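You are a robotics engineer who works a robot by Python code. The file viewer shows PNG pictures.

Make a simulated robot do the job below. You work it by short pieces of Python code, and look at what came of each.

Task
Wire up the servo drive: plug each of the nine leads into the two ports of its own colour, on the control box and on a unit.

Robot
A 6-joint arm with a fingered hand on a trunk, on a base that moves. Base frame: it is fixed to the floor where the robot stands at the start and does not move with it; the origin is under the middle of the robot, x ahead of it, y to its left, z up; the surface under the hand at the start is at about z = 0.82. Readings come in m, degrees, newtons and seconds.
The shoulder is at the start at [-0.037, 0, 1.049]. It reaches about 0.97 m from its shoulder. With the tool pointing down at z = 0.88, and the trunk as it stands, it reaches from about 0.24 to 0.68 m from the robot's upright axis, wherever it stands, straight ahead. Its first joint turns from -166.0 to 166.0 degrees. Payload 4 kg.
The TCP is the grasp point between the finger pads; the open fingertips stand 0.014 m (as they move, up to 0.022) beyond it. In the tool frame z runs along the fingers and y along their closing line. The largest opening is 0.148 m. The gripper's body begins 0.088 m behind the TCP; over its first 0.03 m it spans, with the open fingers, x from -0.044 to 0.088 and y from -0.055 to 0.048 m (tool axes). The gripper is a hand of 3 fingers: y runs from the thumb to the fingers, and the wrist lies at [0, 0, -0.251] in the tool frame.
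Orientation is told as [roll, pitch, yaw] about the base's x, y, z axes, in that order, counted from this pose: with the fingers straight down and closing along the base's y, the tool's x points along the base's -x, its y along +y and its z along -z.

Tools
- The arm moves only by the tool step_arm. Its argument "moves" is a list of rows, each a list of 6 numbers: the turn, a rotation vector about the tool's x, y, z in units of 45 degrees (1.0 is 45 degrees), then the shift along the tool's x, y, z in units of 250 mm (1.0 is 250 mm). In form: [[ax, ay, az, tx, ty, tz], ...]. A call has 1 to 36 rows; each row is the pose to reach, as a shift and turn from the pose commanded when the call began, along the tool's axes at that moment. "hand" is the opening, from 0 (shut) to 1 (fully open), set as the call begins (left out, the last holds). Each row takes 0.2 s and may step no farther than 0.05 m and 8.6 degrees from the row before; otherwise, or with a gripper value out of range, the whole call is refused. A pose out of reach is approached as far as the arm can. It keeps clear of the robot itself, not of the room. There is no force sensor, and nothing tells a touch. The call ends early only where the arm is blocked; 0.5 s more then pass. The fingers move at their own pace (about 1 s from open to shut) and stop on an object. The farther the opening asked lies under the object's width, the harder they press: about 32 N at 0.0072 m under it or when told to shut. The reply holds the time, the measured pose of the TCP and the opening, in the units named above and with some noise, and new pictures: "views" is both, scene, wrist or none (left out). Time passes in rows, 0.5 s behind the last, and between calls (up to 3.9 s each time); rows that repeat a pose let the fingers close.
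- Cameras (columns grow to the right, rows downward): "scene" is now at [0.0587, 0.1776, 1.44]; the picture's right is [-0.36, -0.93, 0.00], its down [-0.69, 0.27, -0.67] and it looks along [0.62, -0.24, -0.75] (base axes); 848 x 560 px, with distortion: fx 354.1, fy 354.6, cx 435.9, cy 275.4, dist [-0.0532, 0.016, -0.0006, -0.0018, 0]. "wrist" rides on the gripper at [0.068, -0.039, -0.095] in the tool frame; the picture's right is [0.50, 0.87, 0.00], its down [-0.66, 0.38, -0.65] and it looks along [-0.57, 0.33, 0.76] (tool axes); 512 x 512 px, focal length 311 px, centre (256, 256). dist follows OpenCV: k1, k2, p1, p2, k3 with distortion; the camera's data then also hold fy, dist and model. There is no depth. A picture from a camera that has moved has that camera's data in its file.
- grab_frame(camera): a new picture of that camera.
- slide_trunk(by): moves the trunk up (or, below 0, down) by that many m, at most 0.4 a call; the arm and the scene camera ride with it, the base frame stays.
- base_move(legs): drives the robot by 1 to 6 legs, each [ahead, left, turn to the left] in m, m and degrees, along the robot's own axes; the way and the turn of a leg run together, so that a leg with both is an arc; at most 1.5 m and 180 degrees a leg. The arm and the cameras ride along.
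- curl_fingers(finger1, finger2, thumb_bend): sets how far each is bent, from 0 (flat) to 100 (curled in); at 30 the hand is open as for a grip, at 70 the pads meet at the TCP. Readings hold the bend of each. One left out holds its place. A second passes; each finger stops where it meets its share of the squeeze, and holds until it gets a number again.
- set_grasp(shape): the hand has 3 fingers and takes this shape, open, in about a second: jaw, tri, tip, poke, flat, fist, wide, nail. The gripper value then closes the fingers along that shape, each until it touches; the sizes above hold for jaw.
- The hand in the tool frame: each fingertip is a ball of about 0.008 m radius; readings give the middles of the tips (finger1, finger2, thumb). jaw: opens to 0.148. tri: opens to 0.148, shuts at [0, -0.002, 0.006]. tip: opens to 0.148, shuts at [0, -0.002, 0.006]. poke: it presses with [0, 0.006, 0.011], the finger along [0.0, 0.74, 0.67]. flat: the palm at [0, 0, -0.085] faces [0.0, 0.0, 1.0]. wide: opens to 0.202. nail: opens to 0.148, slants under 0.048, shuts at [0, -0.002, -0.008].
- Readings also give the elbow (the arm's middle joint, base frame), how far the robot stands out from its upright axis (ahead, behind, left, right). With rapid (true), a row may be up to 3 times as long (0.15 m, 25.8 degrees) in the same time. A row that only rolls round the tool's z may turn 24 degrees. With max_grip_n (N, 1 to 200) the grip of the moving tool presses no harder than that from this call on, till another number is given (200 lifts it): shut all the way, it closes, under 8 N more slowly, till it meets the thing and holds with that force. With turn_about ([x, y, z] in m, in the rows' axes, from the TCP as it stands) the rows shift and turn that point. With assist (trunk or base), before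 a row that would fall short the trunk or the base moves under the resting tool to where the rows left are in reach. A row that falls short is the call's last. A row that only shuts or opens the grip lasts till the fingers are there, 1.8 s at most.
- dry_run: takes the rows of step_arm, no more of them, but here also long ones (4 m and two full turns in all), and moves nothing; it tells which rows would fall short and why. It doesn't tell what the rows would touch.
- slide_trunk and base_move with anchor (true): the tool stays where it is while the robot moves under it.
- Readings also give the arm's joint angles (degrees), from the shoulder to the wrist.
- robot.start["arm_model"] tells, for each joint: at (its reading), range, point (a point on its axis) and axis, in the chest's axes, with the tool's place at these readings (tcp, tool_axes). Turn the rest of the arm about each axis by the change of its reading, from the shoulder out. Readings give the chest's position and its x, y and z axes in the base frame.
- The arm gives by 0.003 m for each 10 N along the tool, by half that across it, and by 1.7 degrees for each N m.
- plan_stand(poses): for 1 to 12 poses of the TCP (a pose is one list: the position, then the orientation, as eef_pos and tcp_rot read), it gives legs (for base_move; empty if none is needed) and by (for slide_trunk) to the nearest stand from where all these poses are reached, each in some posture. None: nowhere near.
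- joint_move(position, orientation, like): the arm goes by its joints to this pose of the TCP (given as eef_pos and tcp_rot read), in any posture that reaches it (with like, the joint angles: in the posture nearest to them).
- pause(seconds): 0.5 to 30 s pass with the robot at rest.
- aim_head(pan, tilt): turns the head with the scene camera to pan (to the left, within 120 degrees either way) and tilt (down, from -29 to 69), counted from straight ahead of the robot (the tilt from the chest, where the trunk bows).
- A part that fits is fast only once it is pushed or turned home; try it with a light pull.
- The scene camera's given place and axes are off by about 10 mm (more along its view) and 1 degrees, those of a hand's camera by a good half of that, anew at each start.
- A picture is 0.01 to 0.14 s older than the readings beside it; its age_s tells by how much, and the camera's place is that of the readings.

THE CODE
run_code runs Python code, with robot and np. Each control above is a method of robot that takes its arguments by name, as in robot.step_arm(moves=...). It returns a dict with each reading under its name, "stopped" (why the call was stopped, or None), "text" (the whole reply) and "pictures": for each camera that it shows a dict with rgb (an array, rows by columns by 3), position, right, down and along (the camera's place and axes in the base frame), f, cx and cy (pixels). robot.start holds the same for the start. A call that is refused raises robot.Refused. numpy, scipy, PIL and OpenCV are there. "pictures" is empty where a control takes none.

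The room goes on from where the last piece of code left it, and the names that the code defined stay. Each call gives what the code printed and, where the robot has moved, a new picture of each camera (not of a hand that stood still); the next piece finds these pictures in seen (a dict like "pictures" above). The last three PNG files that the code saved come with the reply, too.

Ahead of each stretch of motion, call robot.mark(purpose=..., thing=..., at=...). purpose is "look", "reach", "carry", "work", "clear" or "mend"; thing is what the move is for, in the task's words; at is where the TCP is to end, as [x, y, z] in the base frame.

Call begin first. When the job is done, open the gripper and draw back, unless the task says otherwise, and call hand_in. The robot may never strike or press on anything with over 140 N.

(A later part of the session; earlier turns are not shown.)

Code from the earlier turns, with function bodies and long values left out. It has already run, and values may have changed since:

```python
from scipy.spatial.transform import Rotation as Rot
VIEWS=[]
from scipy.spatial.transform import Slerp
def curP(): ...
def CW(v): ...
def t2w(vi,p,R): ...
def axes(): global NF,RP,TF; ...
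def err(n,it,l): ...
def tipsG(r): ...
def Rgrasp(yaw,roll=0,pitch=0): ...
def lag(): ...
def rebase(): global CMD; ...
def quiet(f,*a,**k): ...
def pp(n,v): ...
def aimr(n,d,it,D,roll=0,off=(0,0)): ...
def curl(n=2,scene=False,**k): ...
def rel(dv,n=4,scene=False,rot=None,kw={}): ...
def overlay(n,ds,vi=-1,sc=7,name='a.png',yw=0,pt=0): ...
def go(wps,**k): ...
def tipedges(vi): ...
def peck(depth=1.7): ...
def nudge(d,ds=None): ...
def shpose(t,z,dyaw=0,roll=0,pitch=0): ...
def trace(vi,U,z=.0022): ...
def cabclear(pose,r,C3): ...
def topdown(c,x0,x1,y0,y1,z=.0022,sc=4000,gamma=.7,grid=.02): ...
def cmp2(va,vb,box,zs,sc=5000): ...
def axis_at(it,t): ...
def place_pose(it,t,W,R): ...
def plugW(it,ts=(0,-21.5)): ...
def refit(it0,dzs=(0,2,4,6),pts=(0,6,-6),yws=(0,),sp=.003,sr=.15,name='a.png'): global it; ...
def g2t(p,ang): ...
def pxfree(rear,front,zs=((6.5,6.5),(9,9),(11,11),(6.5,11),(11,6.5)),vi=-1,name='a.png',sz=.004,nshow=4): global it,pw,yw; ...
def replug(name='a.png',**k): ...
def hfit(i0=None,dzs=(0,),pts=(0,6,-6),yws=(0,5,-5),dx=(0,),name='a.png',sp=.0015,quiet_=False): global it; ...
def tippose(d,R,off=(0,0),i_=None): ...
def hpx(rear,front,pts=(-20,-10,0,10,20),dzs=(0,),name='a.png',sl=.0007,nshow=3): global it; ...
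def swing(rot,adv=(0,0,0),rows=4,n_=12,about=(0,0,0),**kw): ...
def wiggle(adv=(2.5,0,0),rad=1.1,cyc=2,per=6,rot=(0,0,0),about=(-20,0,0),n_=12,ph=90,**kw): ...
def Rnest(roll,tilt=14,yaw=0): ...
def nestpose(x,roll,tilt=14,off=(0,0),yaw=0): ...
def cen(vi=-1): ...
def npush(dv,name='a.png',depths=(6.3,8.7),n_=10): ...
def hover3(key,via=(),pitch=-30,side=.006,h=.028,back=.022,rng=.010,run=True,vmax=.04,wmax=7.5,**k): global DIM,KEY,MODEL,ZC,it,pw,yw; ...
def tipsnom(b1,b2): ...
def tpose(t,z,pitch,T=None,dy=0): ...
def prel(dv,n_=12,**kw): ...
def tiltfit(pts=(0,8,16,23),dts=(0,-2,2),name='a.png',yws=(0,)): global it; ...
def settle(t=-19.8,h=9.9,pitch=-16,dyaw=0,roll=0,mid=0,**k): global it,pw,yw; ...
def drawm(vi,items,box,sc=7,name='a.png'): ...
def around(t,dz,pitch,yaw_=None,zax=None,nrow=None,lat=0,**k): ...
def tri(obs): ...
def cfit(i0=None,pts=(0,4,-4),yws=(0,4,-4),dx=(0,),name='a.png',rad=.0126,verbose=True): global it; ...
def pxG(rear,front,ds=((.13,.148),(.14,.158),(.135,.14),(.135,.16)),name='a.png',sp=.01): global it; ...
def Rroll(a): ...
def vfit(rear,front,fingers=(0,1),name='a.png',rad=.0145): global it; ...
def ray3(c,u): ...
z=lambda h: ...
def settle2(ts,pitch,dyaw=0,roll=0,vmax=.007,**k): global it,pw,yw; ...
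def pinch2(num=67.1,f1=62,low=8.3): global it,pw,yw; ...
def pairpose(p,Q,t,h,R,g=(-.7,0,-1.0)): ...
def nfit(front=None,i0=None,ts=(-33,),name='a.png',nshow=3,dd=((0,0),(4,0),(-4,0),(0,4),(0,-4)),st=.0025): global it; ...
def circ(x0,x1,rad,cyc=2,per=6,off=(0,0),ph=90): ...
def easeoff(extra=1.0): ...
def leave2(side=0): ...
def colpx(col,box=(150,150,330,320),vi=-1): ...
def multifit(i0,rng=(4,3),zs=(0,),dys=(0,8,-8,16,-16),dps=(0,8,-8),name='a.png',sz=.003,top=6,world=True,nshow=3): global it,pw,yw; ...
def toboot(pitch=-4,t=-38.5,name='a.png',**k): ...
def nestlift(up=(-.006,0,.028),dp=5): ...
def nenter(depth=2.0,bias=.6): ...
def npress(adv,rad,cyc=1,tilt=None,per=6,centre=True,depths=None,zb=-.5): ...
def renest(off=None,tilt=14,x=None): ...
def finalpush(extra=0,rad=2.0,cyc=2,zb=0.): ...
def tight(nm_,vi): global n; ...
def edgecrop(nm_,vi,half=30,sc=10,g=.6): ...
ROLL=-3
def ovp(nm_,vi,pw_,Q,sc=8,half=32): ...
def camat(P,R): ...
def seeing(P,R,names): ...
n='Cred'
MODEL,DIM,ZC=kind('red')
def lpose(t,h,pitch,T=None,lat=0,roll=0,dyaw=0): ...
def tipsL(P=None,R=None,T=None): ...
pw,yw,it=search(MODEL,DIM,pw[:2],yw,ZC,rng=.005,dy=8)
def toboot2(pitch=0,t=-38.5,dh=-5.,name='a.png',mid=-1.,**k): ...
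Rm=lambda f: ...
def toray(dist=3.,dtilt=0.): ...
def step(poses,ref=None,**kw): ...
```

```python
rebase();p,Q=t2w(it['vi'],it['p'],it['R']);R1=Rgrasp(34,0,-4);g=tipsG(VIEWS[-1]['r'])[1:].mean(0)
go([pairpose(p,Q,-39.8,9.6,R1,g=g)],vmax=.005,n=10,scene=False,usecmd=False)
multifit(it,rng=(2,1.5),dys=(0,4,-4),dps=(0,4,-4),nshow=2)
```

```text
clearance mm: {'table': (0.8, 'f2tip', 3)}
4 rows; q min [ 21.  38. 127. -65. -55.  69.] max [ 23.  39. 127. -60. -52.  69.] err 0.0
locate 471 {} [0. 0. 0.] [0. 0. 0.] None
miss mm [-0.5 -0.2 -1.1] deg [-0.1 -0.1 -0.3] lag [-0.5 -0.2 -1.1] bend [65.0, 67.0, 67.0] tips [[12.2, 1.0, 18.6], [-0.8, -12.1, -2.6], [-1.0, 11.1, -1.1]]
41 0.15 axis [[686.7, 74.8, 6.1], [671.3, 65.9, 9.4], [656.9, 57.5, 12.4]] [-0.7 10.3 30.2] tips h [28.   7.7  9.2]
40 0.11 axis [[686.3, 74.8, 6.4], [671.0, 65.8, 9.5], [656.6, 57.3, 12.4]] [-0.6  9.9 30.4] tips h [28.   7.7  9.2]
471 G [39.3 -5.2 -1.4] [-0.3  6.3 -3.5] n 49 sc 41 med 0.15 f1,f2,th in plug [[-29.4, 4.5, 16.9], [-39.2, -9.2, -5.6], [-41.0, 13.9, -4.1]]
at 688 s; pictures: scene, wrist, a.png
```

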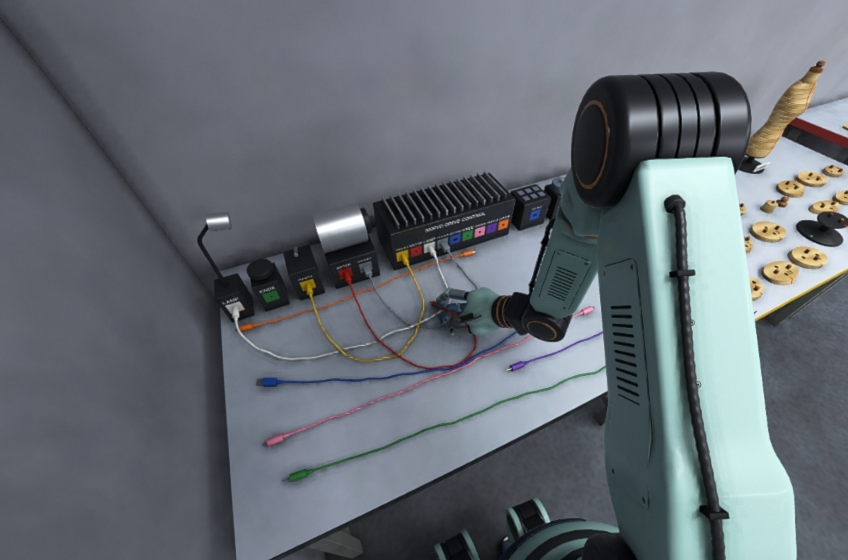

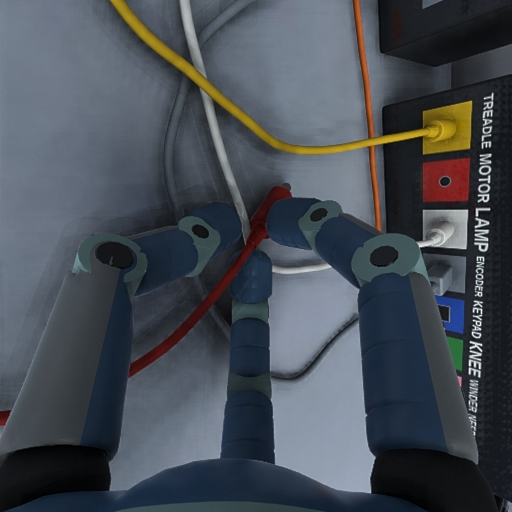

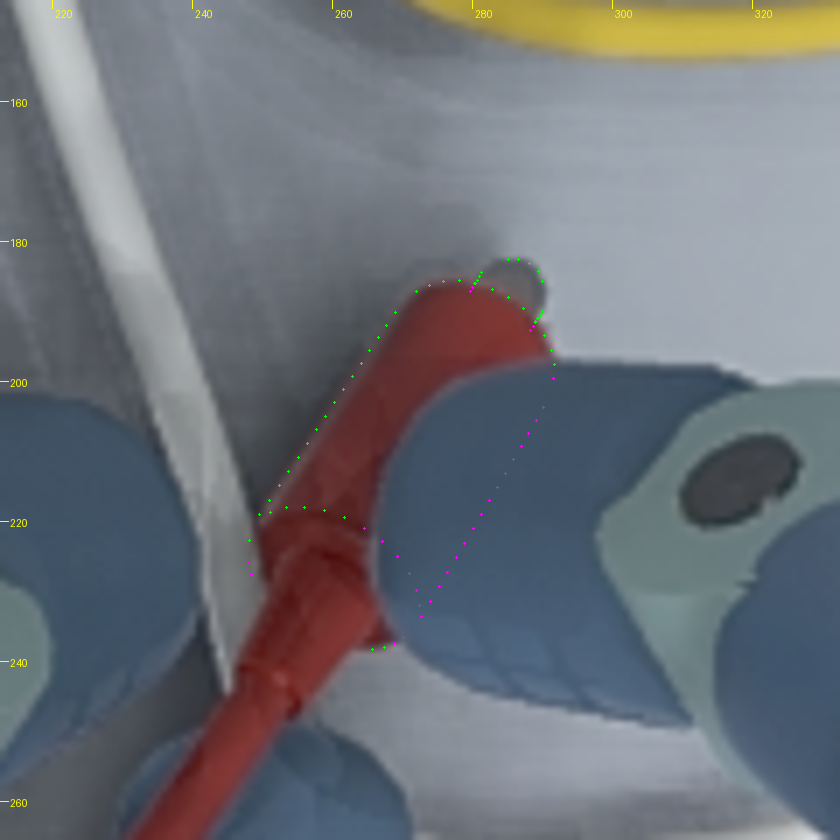

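```python
nestlift(up=(-.003,0,.028),dp=7)
nfit((268,190),ts=(-31,-33,-35,-37,-39),name='c.png')
```

```text
locate 472 {} [0. 0. 0.] [0. 0. 0.] None
bend [70.0, 68.0, 70.0] tips [[6.6, -0.1, 9.7], [0.7, -9.0, -0.6], [1.0, 8.6, -0.8]] lag [-0.5 -0.1 -1.1]
clearance mm: {'table': (3.9, 'thtip', 0)}
5 rows; q min [ 21.  37. 128. -60. -61.  66.] max [ 23.  38. 130. -59. -52.  69.] err 0.0
locate 473 {} [0. 0. 0.] [0. 0. 0.] None
miss mm [ 2.4 -0.  -0.5] deg [ 0.1 -0.2 -0.1] lag [ 2.4 -0.  -0.5] bend [69.0, 69.0, 70.0] tips [[7.9, 0.3, 10.1], [1.8, -8.3, 0.3], [1.2, 7.3, 0.1]]
473 G [40.  -0.3 -5.6] [ 0.9 14.6  0.6] n 18 sc 13 med 0.26 f1,f2,th in plug [[-35.0, 1.1, 7.1], [-38.6, -7.6, -3.8], [-38.9, 8.0, -4.4]]
473 G [39.4 -1.1 -6.3] [-0.3 15.2 -1.8] n 15 sc 11 med 0.2 f1,f2,th in plug [[-34.8, 0.4, 7.6], [-37.8, -8.3, -3.5], [-38.8, 7.3, -3.9]]
473 G [37.1  1.5 -2.9] [ 0.4 11.   3.1] n 15 sc 11 med 0.15 f1,f2,th in plug [[-31.2, 0.5, 7.2], [-35.7, -7.9, -3.6], [-35.5, 7.7, -3.9]]
tip vs Cred (in, left, up) mm [-127.44   21.37  -12.29] angles [ 0.7 11.4 31.5]
at 691 s; pictures: scene, wrist, b.png, a.png, c.png
```

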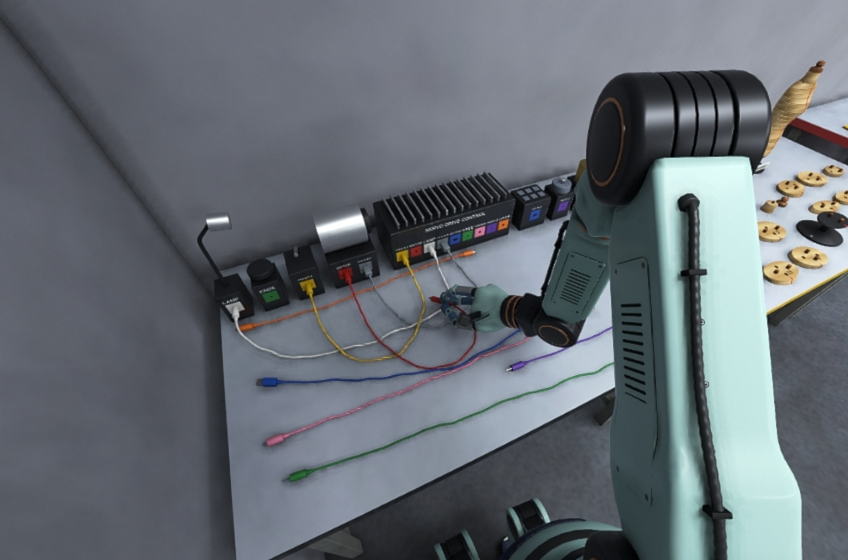

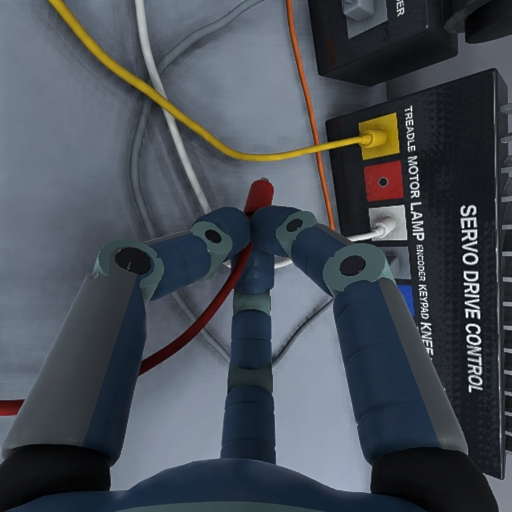

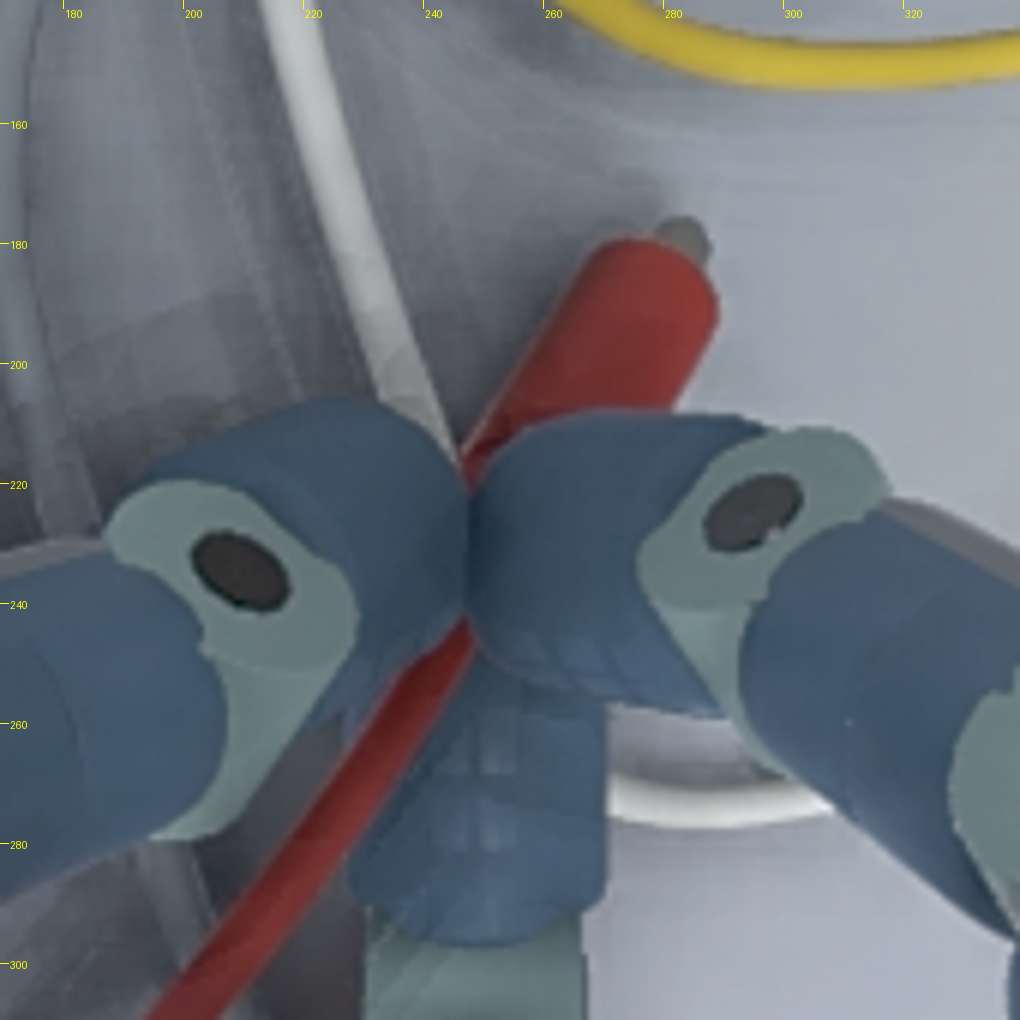

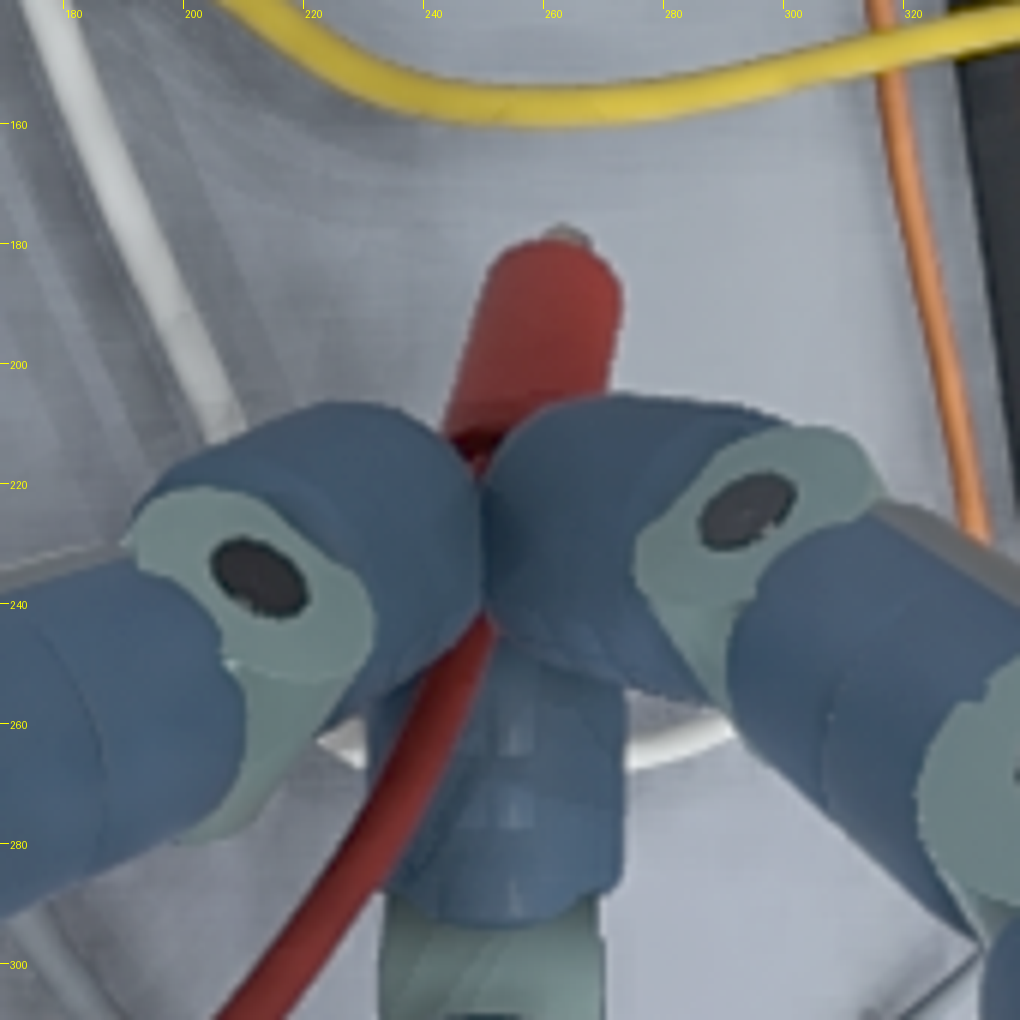

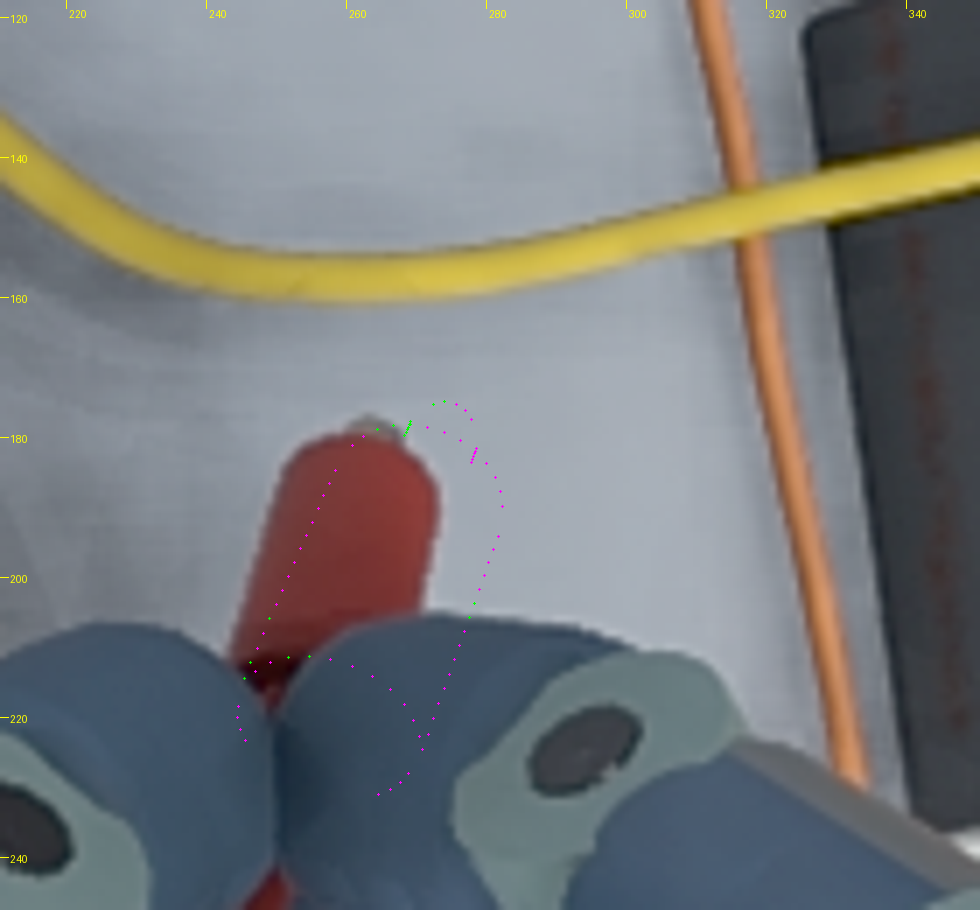

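```python
nfit((261.7,189),ts=(-31,-33,-35,-37,-39),name='c.png',nshow=5)
```

```text
473 G [ 39.5  -0.1 -11.3] [-0.4 22.7  1.1] n 47 sc 39 med 0.17 f1,f2,th in plug [[-37.4, 0.9, 7.5], [-39.4, -7.5, -4.0], [-39.6, 8.1, -4.2]]
473 G [ 40.2  -0.5 -12. ] [ 0.1 23.3  0.6] n 46 sc 39 med 0.14 f1,f2,th in plug [[-38.4, 1.1, 7.6], [-40.2, -7.4, -3.9], [-40.6, 8.2, -4.2]]
473 G [ 39.4   0.  -11.2] [-1.1 22.8  1.1] n 46 sc 38 med 0.17 f1,f2,th in plug [[-37.3, 0.8, 7.5], [-39.3, -7.5, -4.2], [-39.4, 8.1, -4.2]]
473 G [ 39.2   0.1 -11. ] [-1.8 22.7  1.2] n 46 sc 38 med 0.19 f1,f2,th in plug [[-37.1, 0.6, 7.4], [-39.1, -7.5, -4.3], [-39.2, 8.1, -4.1]]
473 G [35.9  2.7 -6.7] [-0.9 18.1  5.8] n 38 sc 30 med 0.14 f1,f2,th in plug [[-31.9, 0.3, 7.2], [-35.5, -7.4, -4.4], [-34.4, 8.2, -4.0]]
tip vs Cred (in, left, up) mm [-128.03   21.36  -19.16] angles [-0.6 19.5 32. ]
at 691 s; pictures: c.png
```

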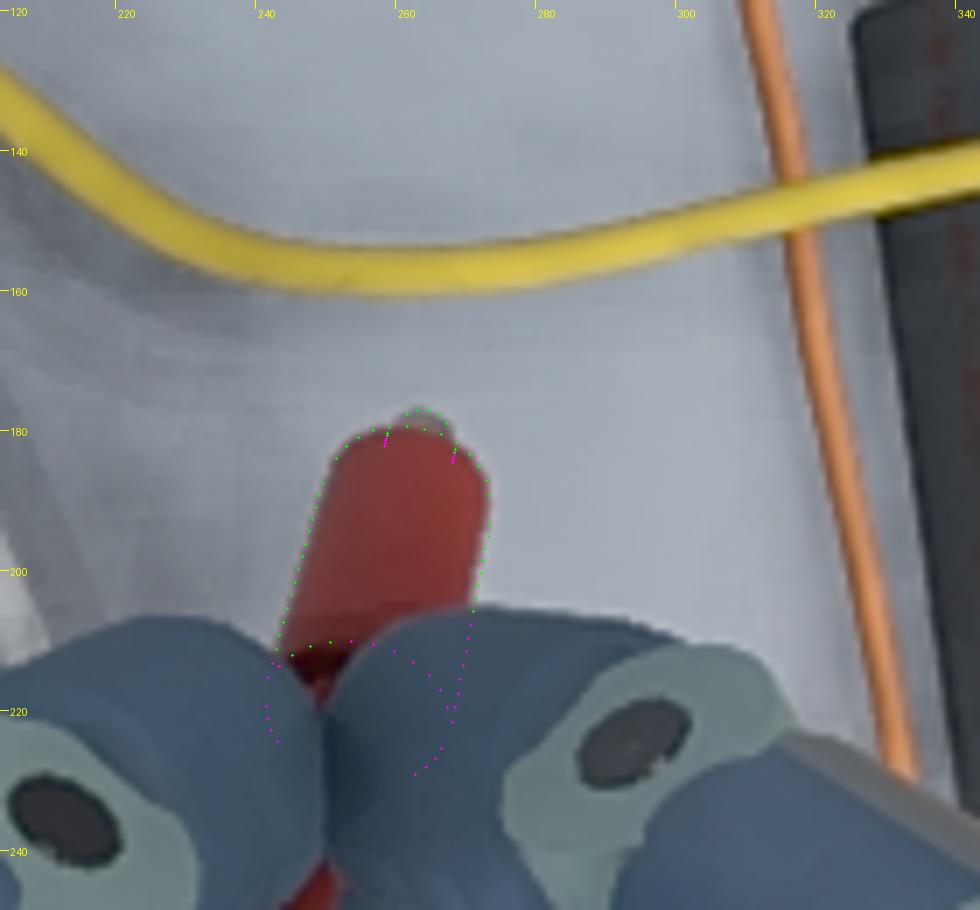

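```python
it0=it;tgt=aimr(n,.005,it,DIM,roll=ROLL);P0,R0=curP()
Rm=lambda f:Slerp([0,1],Rot.from_matrix([R0,tgt[1]]))(f).as_matrix()
W=[(np.array([.69,.055,.878]),Rm(.55)),(tgt[0]+RP@[-.028,0,.012],tgt[1]),(tgt[0]+RP@[-.010,0,.002],tgt[1]),tgt]
robot.mark(purpose='carry',thing='red lead plug',at=[float(x) for x in tgt[0]])
rebase();go(W,vmax=.018,wmax=6,n=10,scene=False,usecmd=False)
nfit(nshow=3,st=.001)
```

```text
clearance mm: {}
11 rows; q min [  3.  38. 121. -58. -83.  57.] max [ 23.  50. 133.  -4. -61.  66.] err 0.0
locate 474 {'Cyellow': 29, 'Cred': 29, 'Cwhite': 10} [0.92 1.32 0.69] [0.04 0.01 0.02] 0.06
miss mm [-0.5  0.5  1.8] deg [0.1 0.1 0.3] lag [-0.5  0.5  1.8] bend [69.0, 69.0, 70.0] tips [[7.9, 0.3, 10.1], [1.8, -8.3, 0.3], [1.1, 6.6, 0.9]]
474 G [ 38.2   0.9 -13.2] [-0.1 25.6  1.7] n 41 sc 33 med 0.23 f1,f2,th in plug [[-37.3, 0.3, 7.9], [-38.8, -8.1, -3.7], [-39.3, 6.8, -3.2]]
474 G [ 38.6   4.9 -10.6] [ 2.8 22.   9.5] n 32 sc 27 med 0.19 f1,f2,th in plug [[-36.5, 0.9, 7.5], [-39.8, -7.1, -3.9], [-38.3, 7.7, -3.5]]
474 G [ 38.9   0.5 -12.7] [-0.1 25.2  1.8] n 34 sc 25 med 0.22 f1,f2,th in plug [[-37.7, 0.7, 7.4], [-39.3, -7.6, -4.2], [-39.7, 7.3, -3.7]]
tip vs Cred (in, left, up) mm [-5.98  1.62 -1.03] angles [-3.5  3.   0.7]
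at 693 s; pictures: scene, wrist, a.png
```

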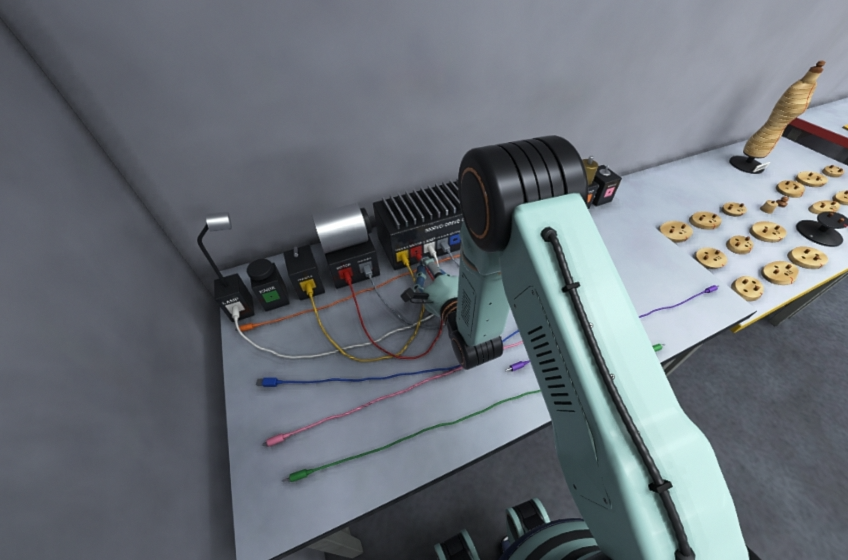

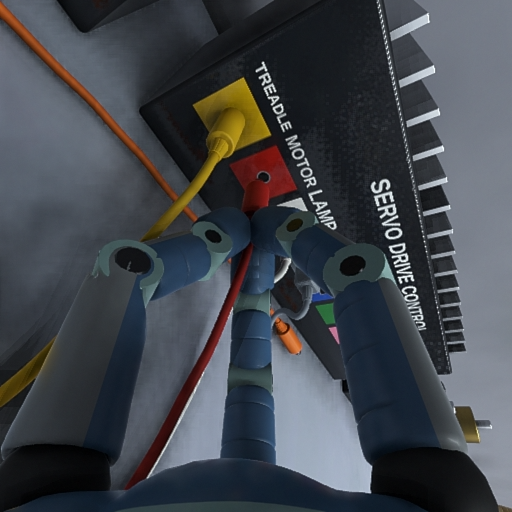

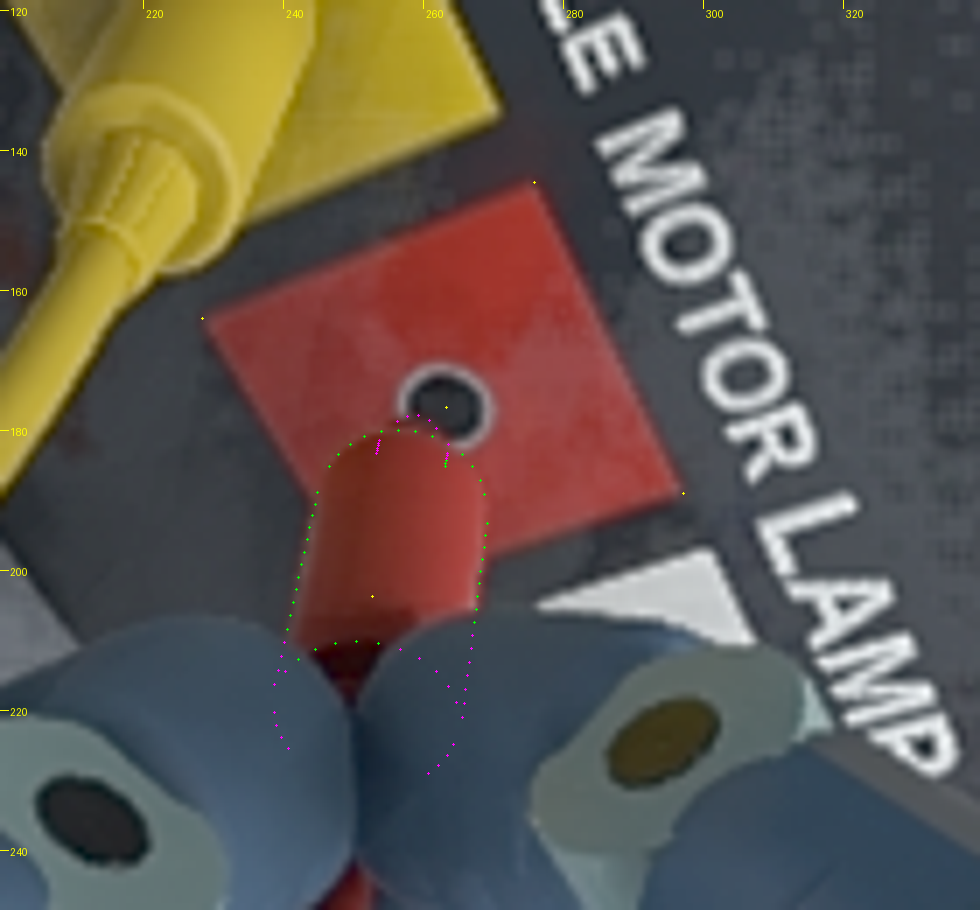

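```python
robot.mark(purpose='work',thing='red lead plug into its port',at=[float(x) for x in pp(n,(-34,0,-4))])
e=quiet(err,n,it,DIM['l']);d=np.array([-1.6,.2,.2])-e;rebase()
rel([tuple(d*[.4,.8,.8]),tuple(d)],n=12);nfit(nshow=2,st=.001);print(cen())
```

```text
locate 475 {'Cyellow': 30, 'Cred': 28, 'Cwhite': 7} [0.98 0.82 1.41] [0.04 0.03 0.03] 0.07
moved [ 4.06 -0.6   1.48] asked [ 4.38 -1.42  1.23] lag [-0.3  0.8  0.2] tips [[7.9, 0.3, 10.1], [1.8, -8.3, 0.3], [1.1, 6.6, 0.9]]
475 G [ 38.2   0.8 -13.3] [-0.2 25.9  1.5] n 38 sc 30 med 0.16 f1,f2,th in plug [[-37.5, 0.3, 7.9], [-38.9, -8.1, -3.7], [-39.4, 6.8, -3.3]]
475 G [ 38.1   0.8 -13.3] [-0.1 25.8  1.7] n 37 sc 29 med 0.16 f1,f2,th in plug [[-37.4, 0.3, 7.9], [-38.8, -8.1, -3.7], [-39.3, 6.9, -3.3]]
tip vs Cred (in, left, up) mm [-1.87  0.9   0.43] angles [-3.5  3.1  0.5]
[-49.1   0.1   3.3]
at 694 s; pictures: scene, wrist, a.png
```

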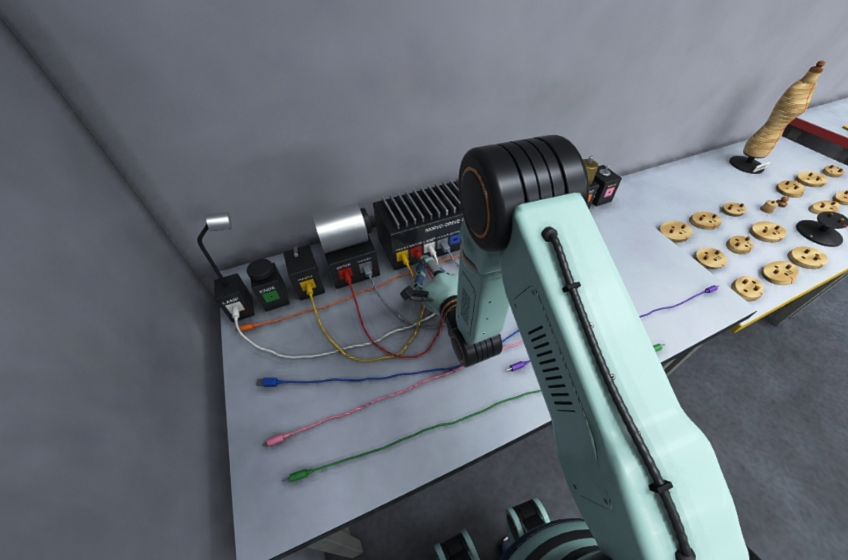

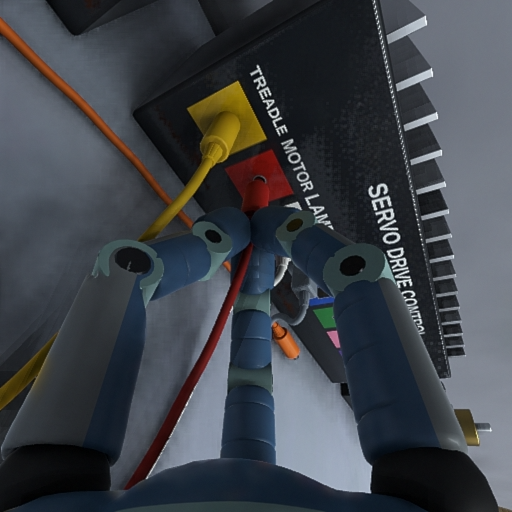

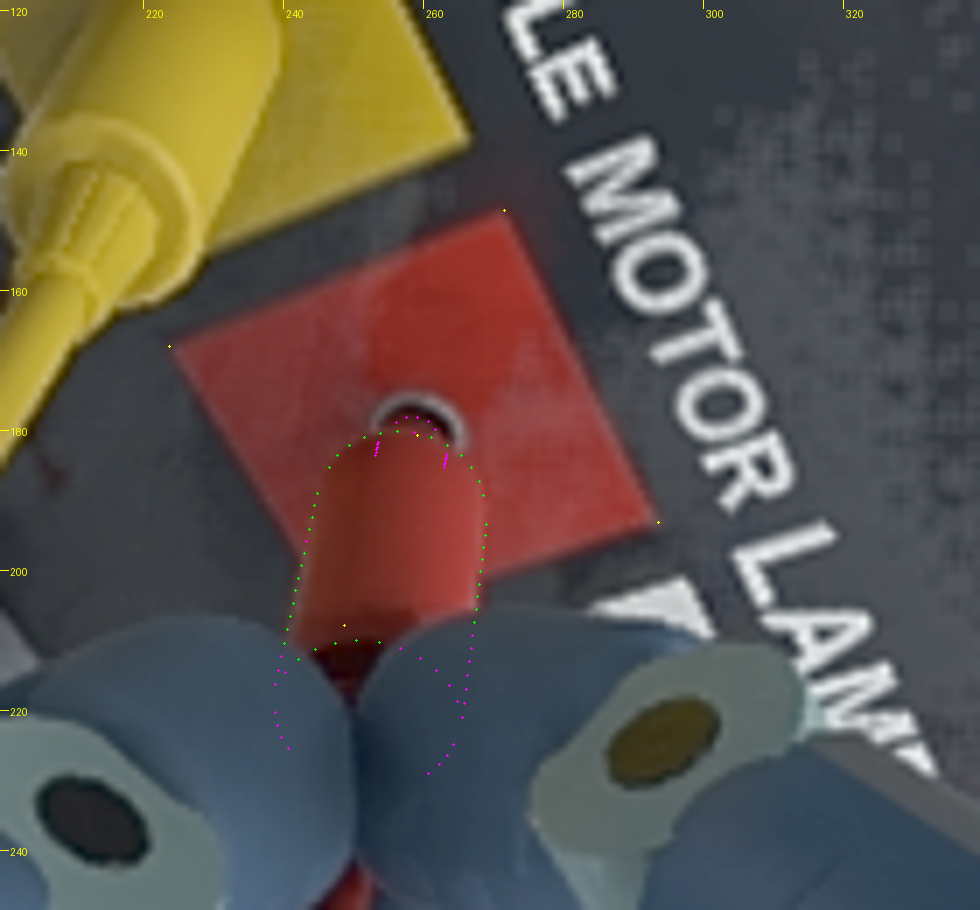

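```python
rebase();rel([(1.2,-.7,-.3),(2.6,-.9,-.5),(4.6,-.9,-1.0)],n=12);nfit(nshow=2,st=.002);print(cen(),VIEWS[-1]['r']['bend'])
```

```text
locate 476 {'Cyellow': 31, 'Cred': 29, 'Cwhite': 7} [0.84 1.09 0.67] [0.04 0.02 0.01] 0.06
moved [ 2.91 -1.49 -1.97] asked [ 4.6 -0.9 -1. ] lag [-1.7 -0.6 -1. ] tips [[7.9, 0.3, 10.1], [1.8, -8.3, 0.3], [1.1, 6.6, 0.9]]
476 G [ 38.3   1.3 -11.5] [ 0.1 23.3  2.4] n 39 sc 31 med 0.15 f1,f2,th in plug [[-36.4, 0.3, 7.8], [-38.5, -8.0, -3.8], [-38.8, 6.9, -3.3]]
476 G [ 38.3   1.3 -11.5] [ 0.2 23.3  2.4] n 39 sc 31 med 0.16 f1,f2,th in plug [[-36.4, 0.3, 7.8], [-38.5, -8.0, -3.8], [-38.8, 6.9, -3.3]]
tip vs Cred (in, left, up) mm [0.46 0.12 0.38] angles [-3.5  0.8  1.5]
[-46.1  -1.4   1.3] [69.0, 69.0, 70.0]
at 695 s; pictures: scene, wrist, a.png
```

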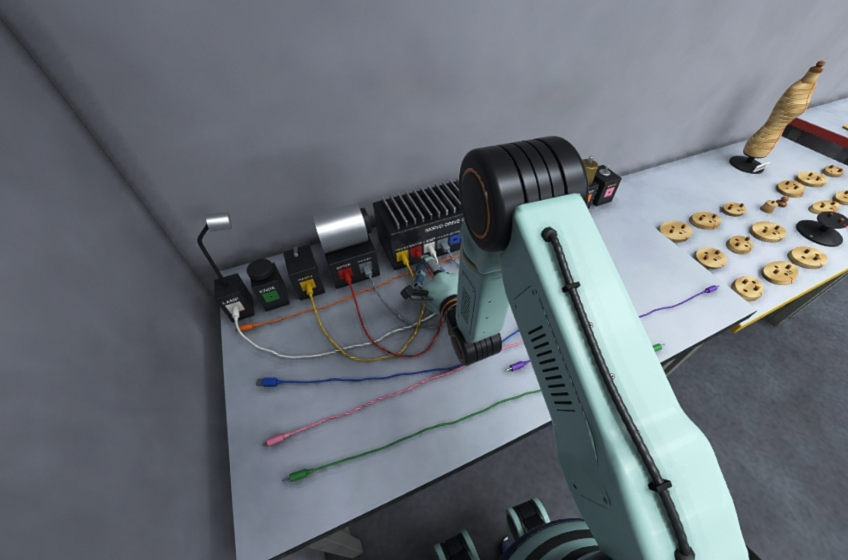

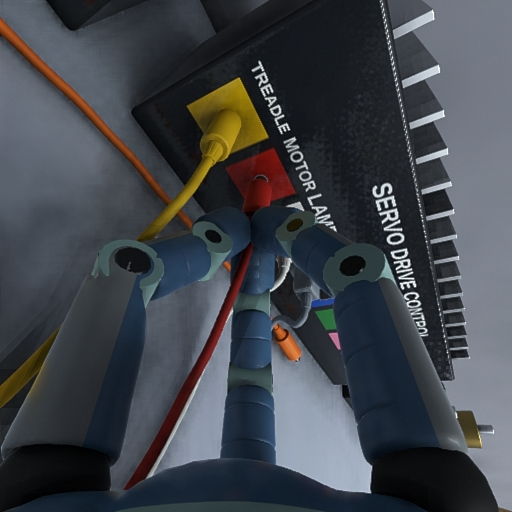

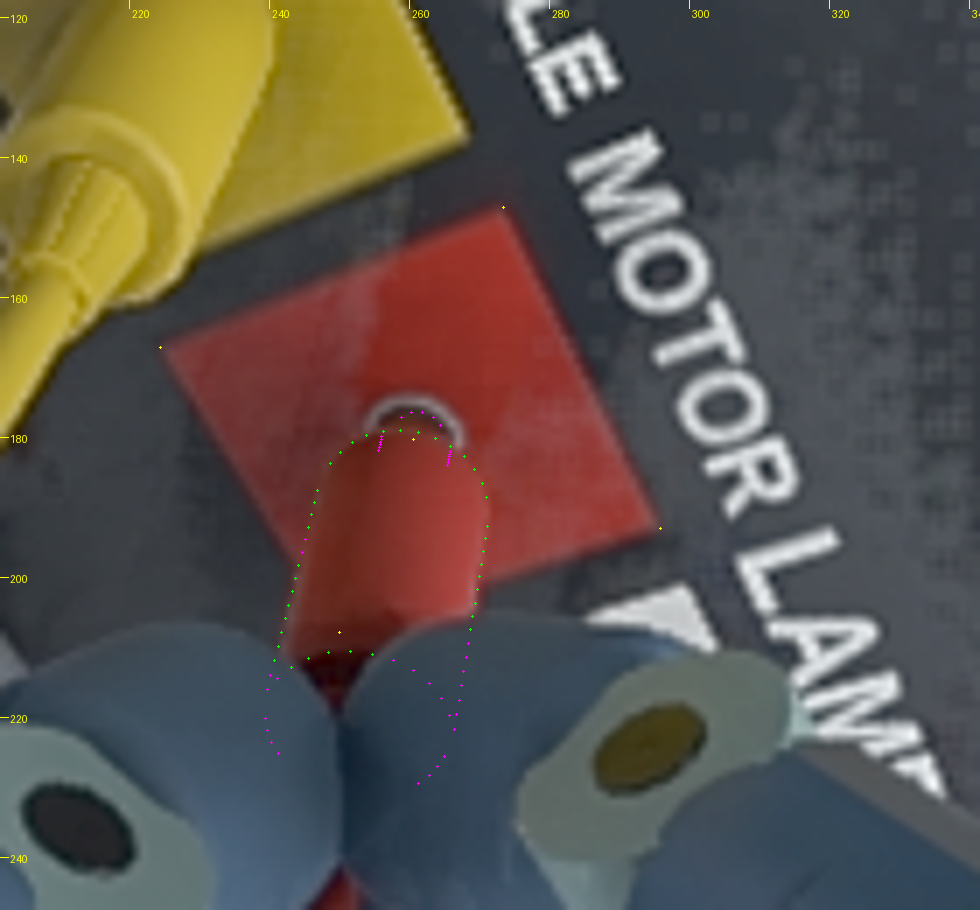

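```python
npress(6,.9,cyc=1,zb=.6,depths=(1,4,7))
```

```text
centre [-46.1  -1.4   1.3] turn [0 0 0]
clearance mm: {}
locate 477 {'Cyellow': 32, 'Cred': 28} [-0.1   0.56  0.84] [0.01 0.01 0.02] 0.04
bend [70.0, 70.0, 69.0] lag [-1.5 -1.  -1.6] tips [[-40.5, 1.4, 9.1], [-43.2, -8.8, -4.2], [-41.9, 7.9, -3.9]] hand [ -3.  -22.7   0.5]
[-41.9   0.2   0.3]
at 697 s; pictures: scene, wrist, a.png
```

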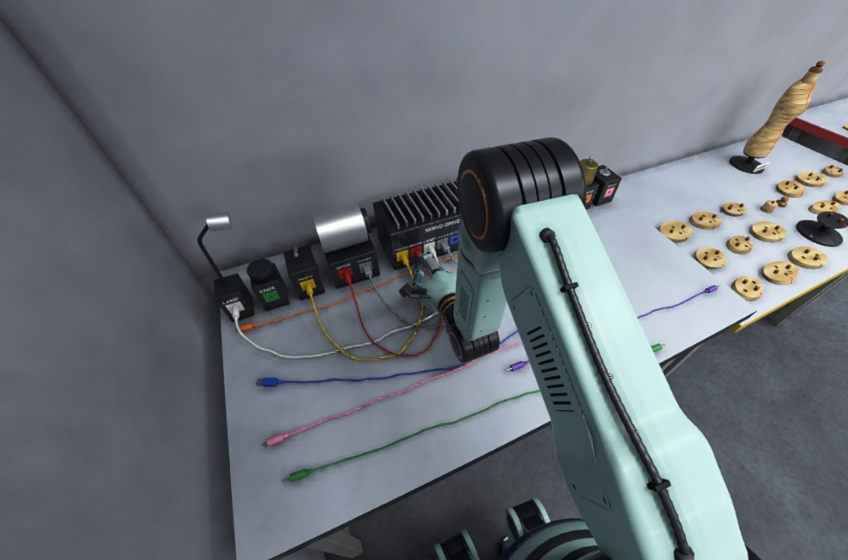

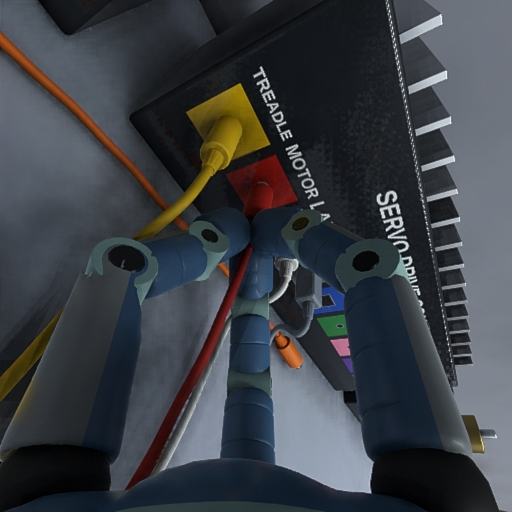

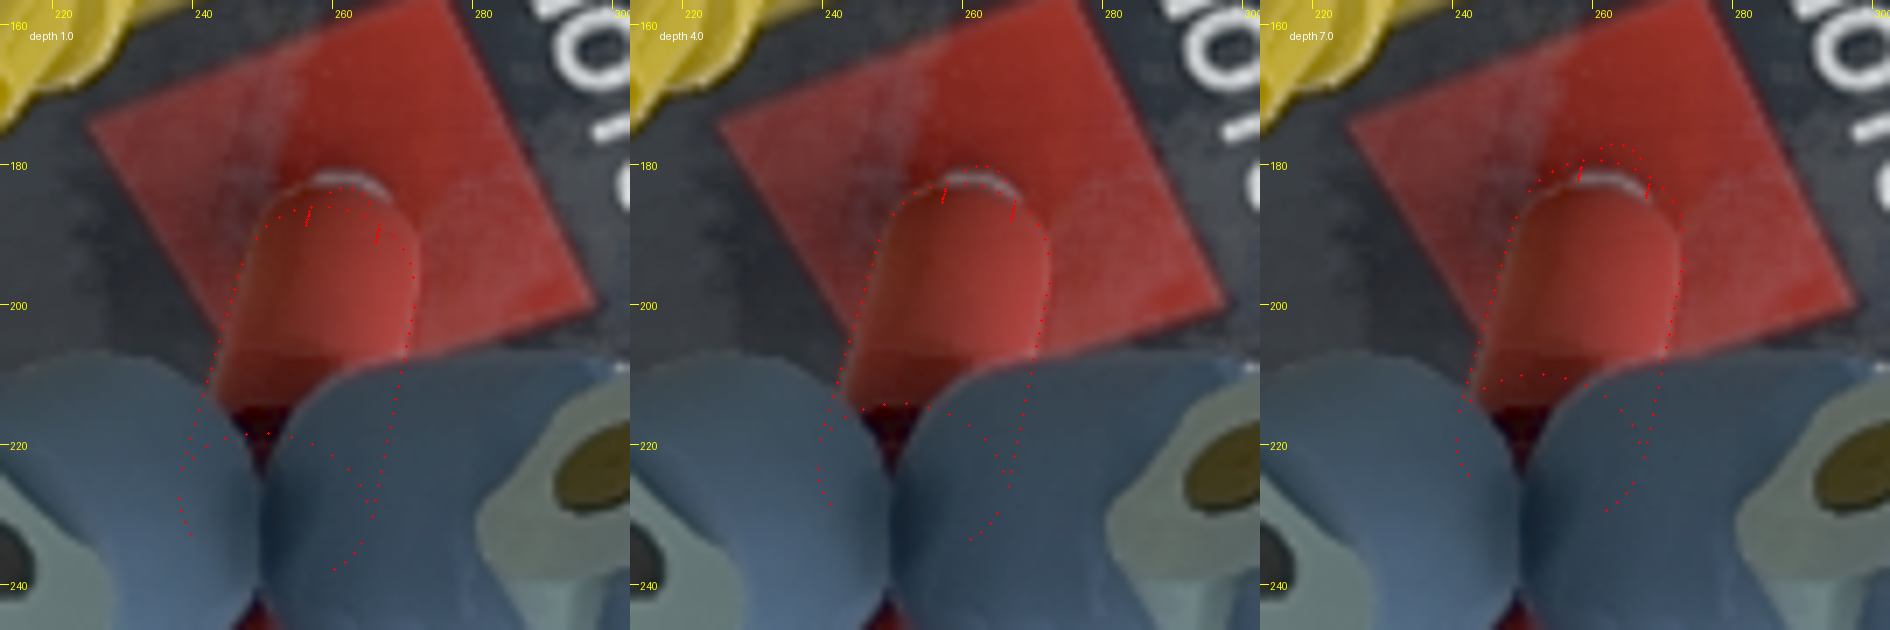

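```python
rebase();npress(11,1.0,cyc=2,zb=.8,depths=(5,7,8.7))
```

```text
centre [-41.9   0.2   0.3] turn [0 0 0]
clearance mm: {}
locate 478 {'Cyellow': 30, 'Cred': 24, 'Cblue': 1} [0.85 0.93 0.4 ] [0.03 0.   0.01] 0.04
bend [70.0, 69.0, 70.0] lag [-3.1  0.8  0.4] tips [[-30.7, 1.7, 9.5], [-32.3, -8.6, -4.7], [-32.2, 8.2, -4.1]] hand [ -3.  -22.6   0.4]
[-31.7   0.4   0.2]
at 700 s; pictures: scene, wrist, a.png
```

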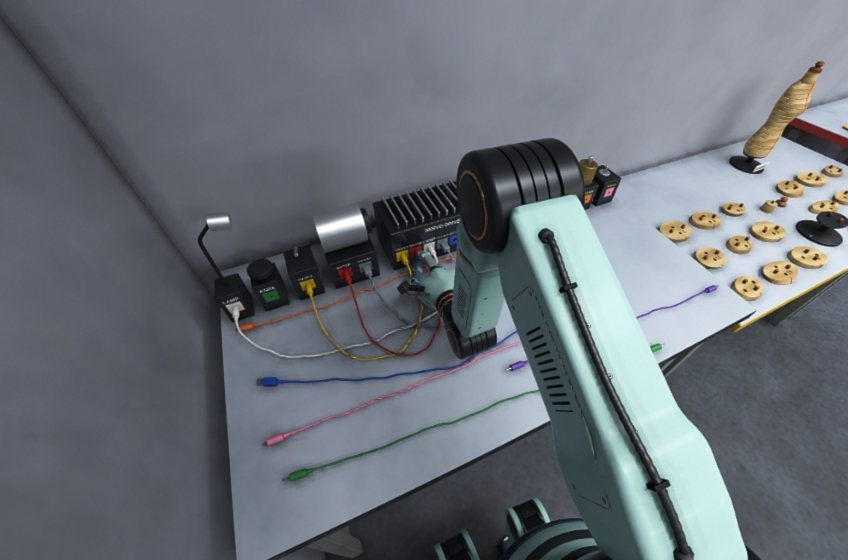

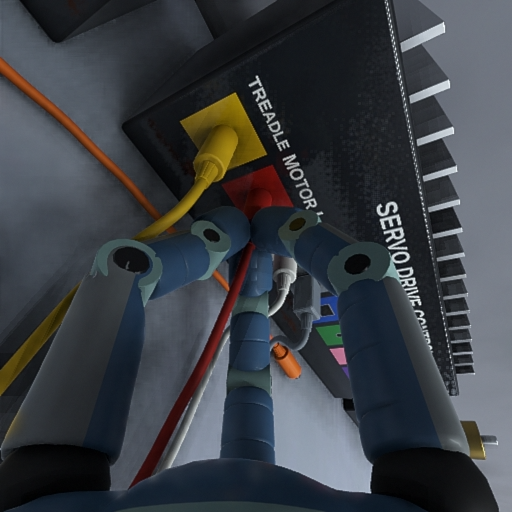

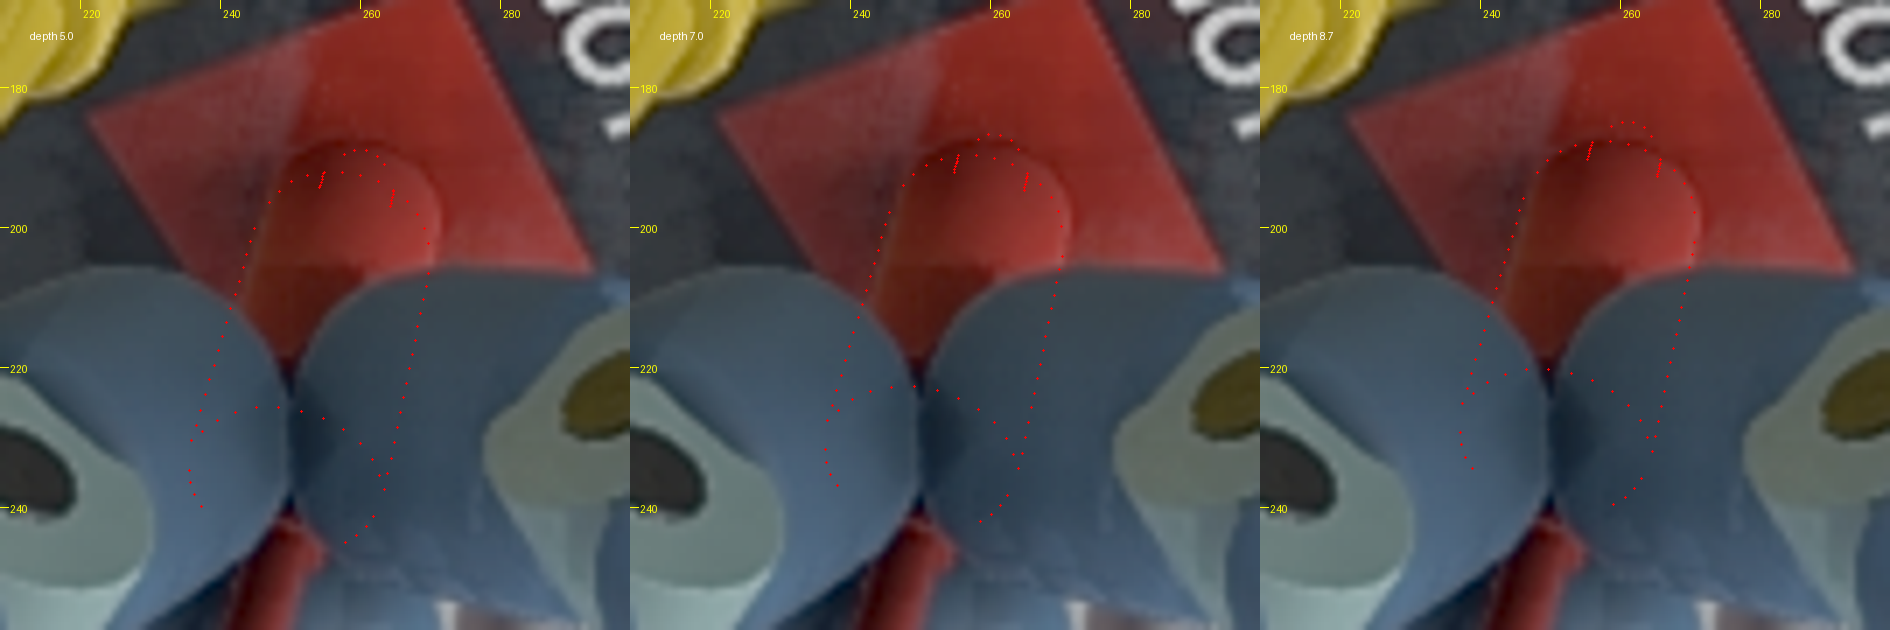

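```python
wiggle(adv=(4.2,0,.4),rad=1.2,cyc=1,about=tuple(cen()));print(cen())
l=lag();rel([(l[0]*.5,0,0),(l[0]-1.5,0,0),(l[0]-3.5,0,0)],n=2);print(cen())
curl(finger1=62.5,finger2=66,thumb_bend=65.3,n=14)
s=tight(n,len(VIEWS)-1);overlay(n,[7.7,8.7],sc=7)
```

```text
clearance mm: {'Cyellow': (2.0, 'thdip', 5), 'Cwhite': (2.3, 'f2dip', 1)}
locate 479 {'Cyellow': 30, 'Cred': 21, 'Cblue': 2} [ 0.69  0.2  -0.43] [ 0.01 -0.    0.  ] 0.06
bend [70.0, 68.0, 70.0] lag [-6.1  1.9  0.5] tips [[-29.8, 0.1, 10.1], [-30.8, -8.9, -3.9], [-32.1, 7.3, -2.5]] hand [ -2.9 -22.6   0.5]
[-30.9  -0.5   1.2]
locate 480 {'Cyellow': 30, 'Cred': 23, 'Cblue': 1} [ 1.45 -0.43 -0.42] [ 0.02 -0.    0.01] 0.07
moved [-0.68 -1.97  0.65] asked [-9.6  0.   0. ] lag [ 2.8 -0.1  1.1] tips [[6.1, 2.3, 11.6], [-0.7, -6.2, -2.1], [0.3, 10.8, -0.6]]
[-32.7   2.    0.5]
locate 481 {'Cred': 20, 'Cgrey': 18, 'Cyellow': 30, 'Cblue': 24, 'Cwhite': 2} [1.33 0.93 1.19] [0.05 0.01 0.03] 0.05
bend [62.0, 65.0, 65.0] tips [[15.3, 0.7, 24.0], [-2.2, -13.3, -4.0], [-1.2, 15.4, -3.3]] lag [1.2 0.9 0.4]
Cred 481 depth 9.57 [-0.1 -2.   3.6] rear [-25.4  -1.6  -0.9] sc 38 0.24
at 704 s; pictures: scene, wrist, a.png
```

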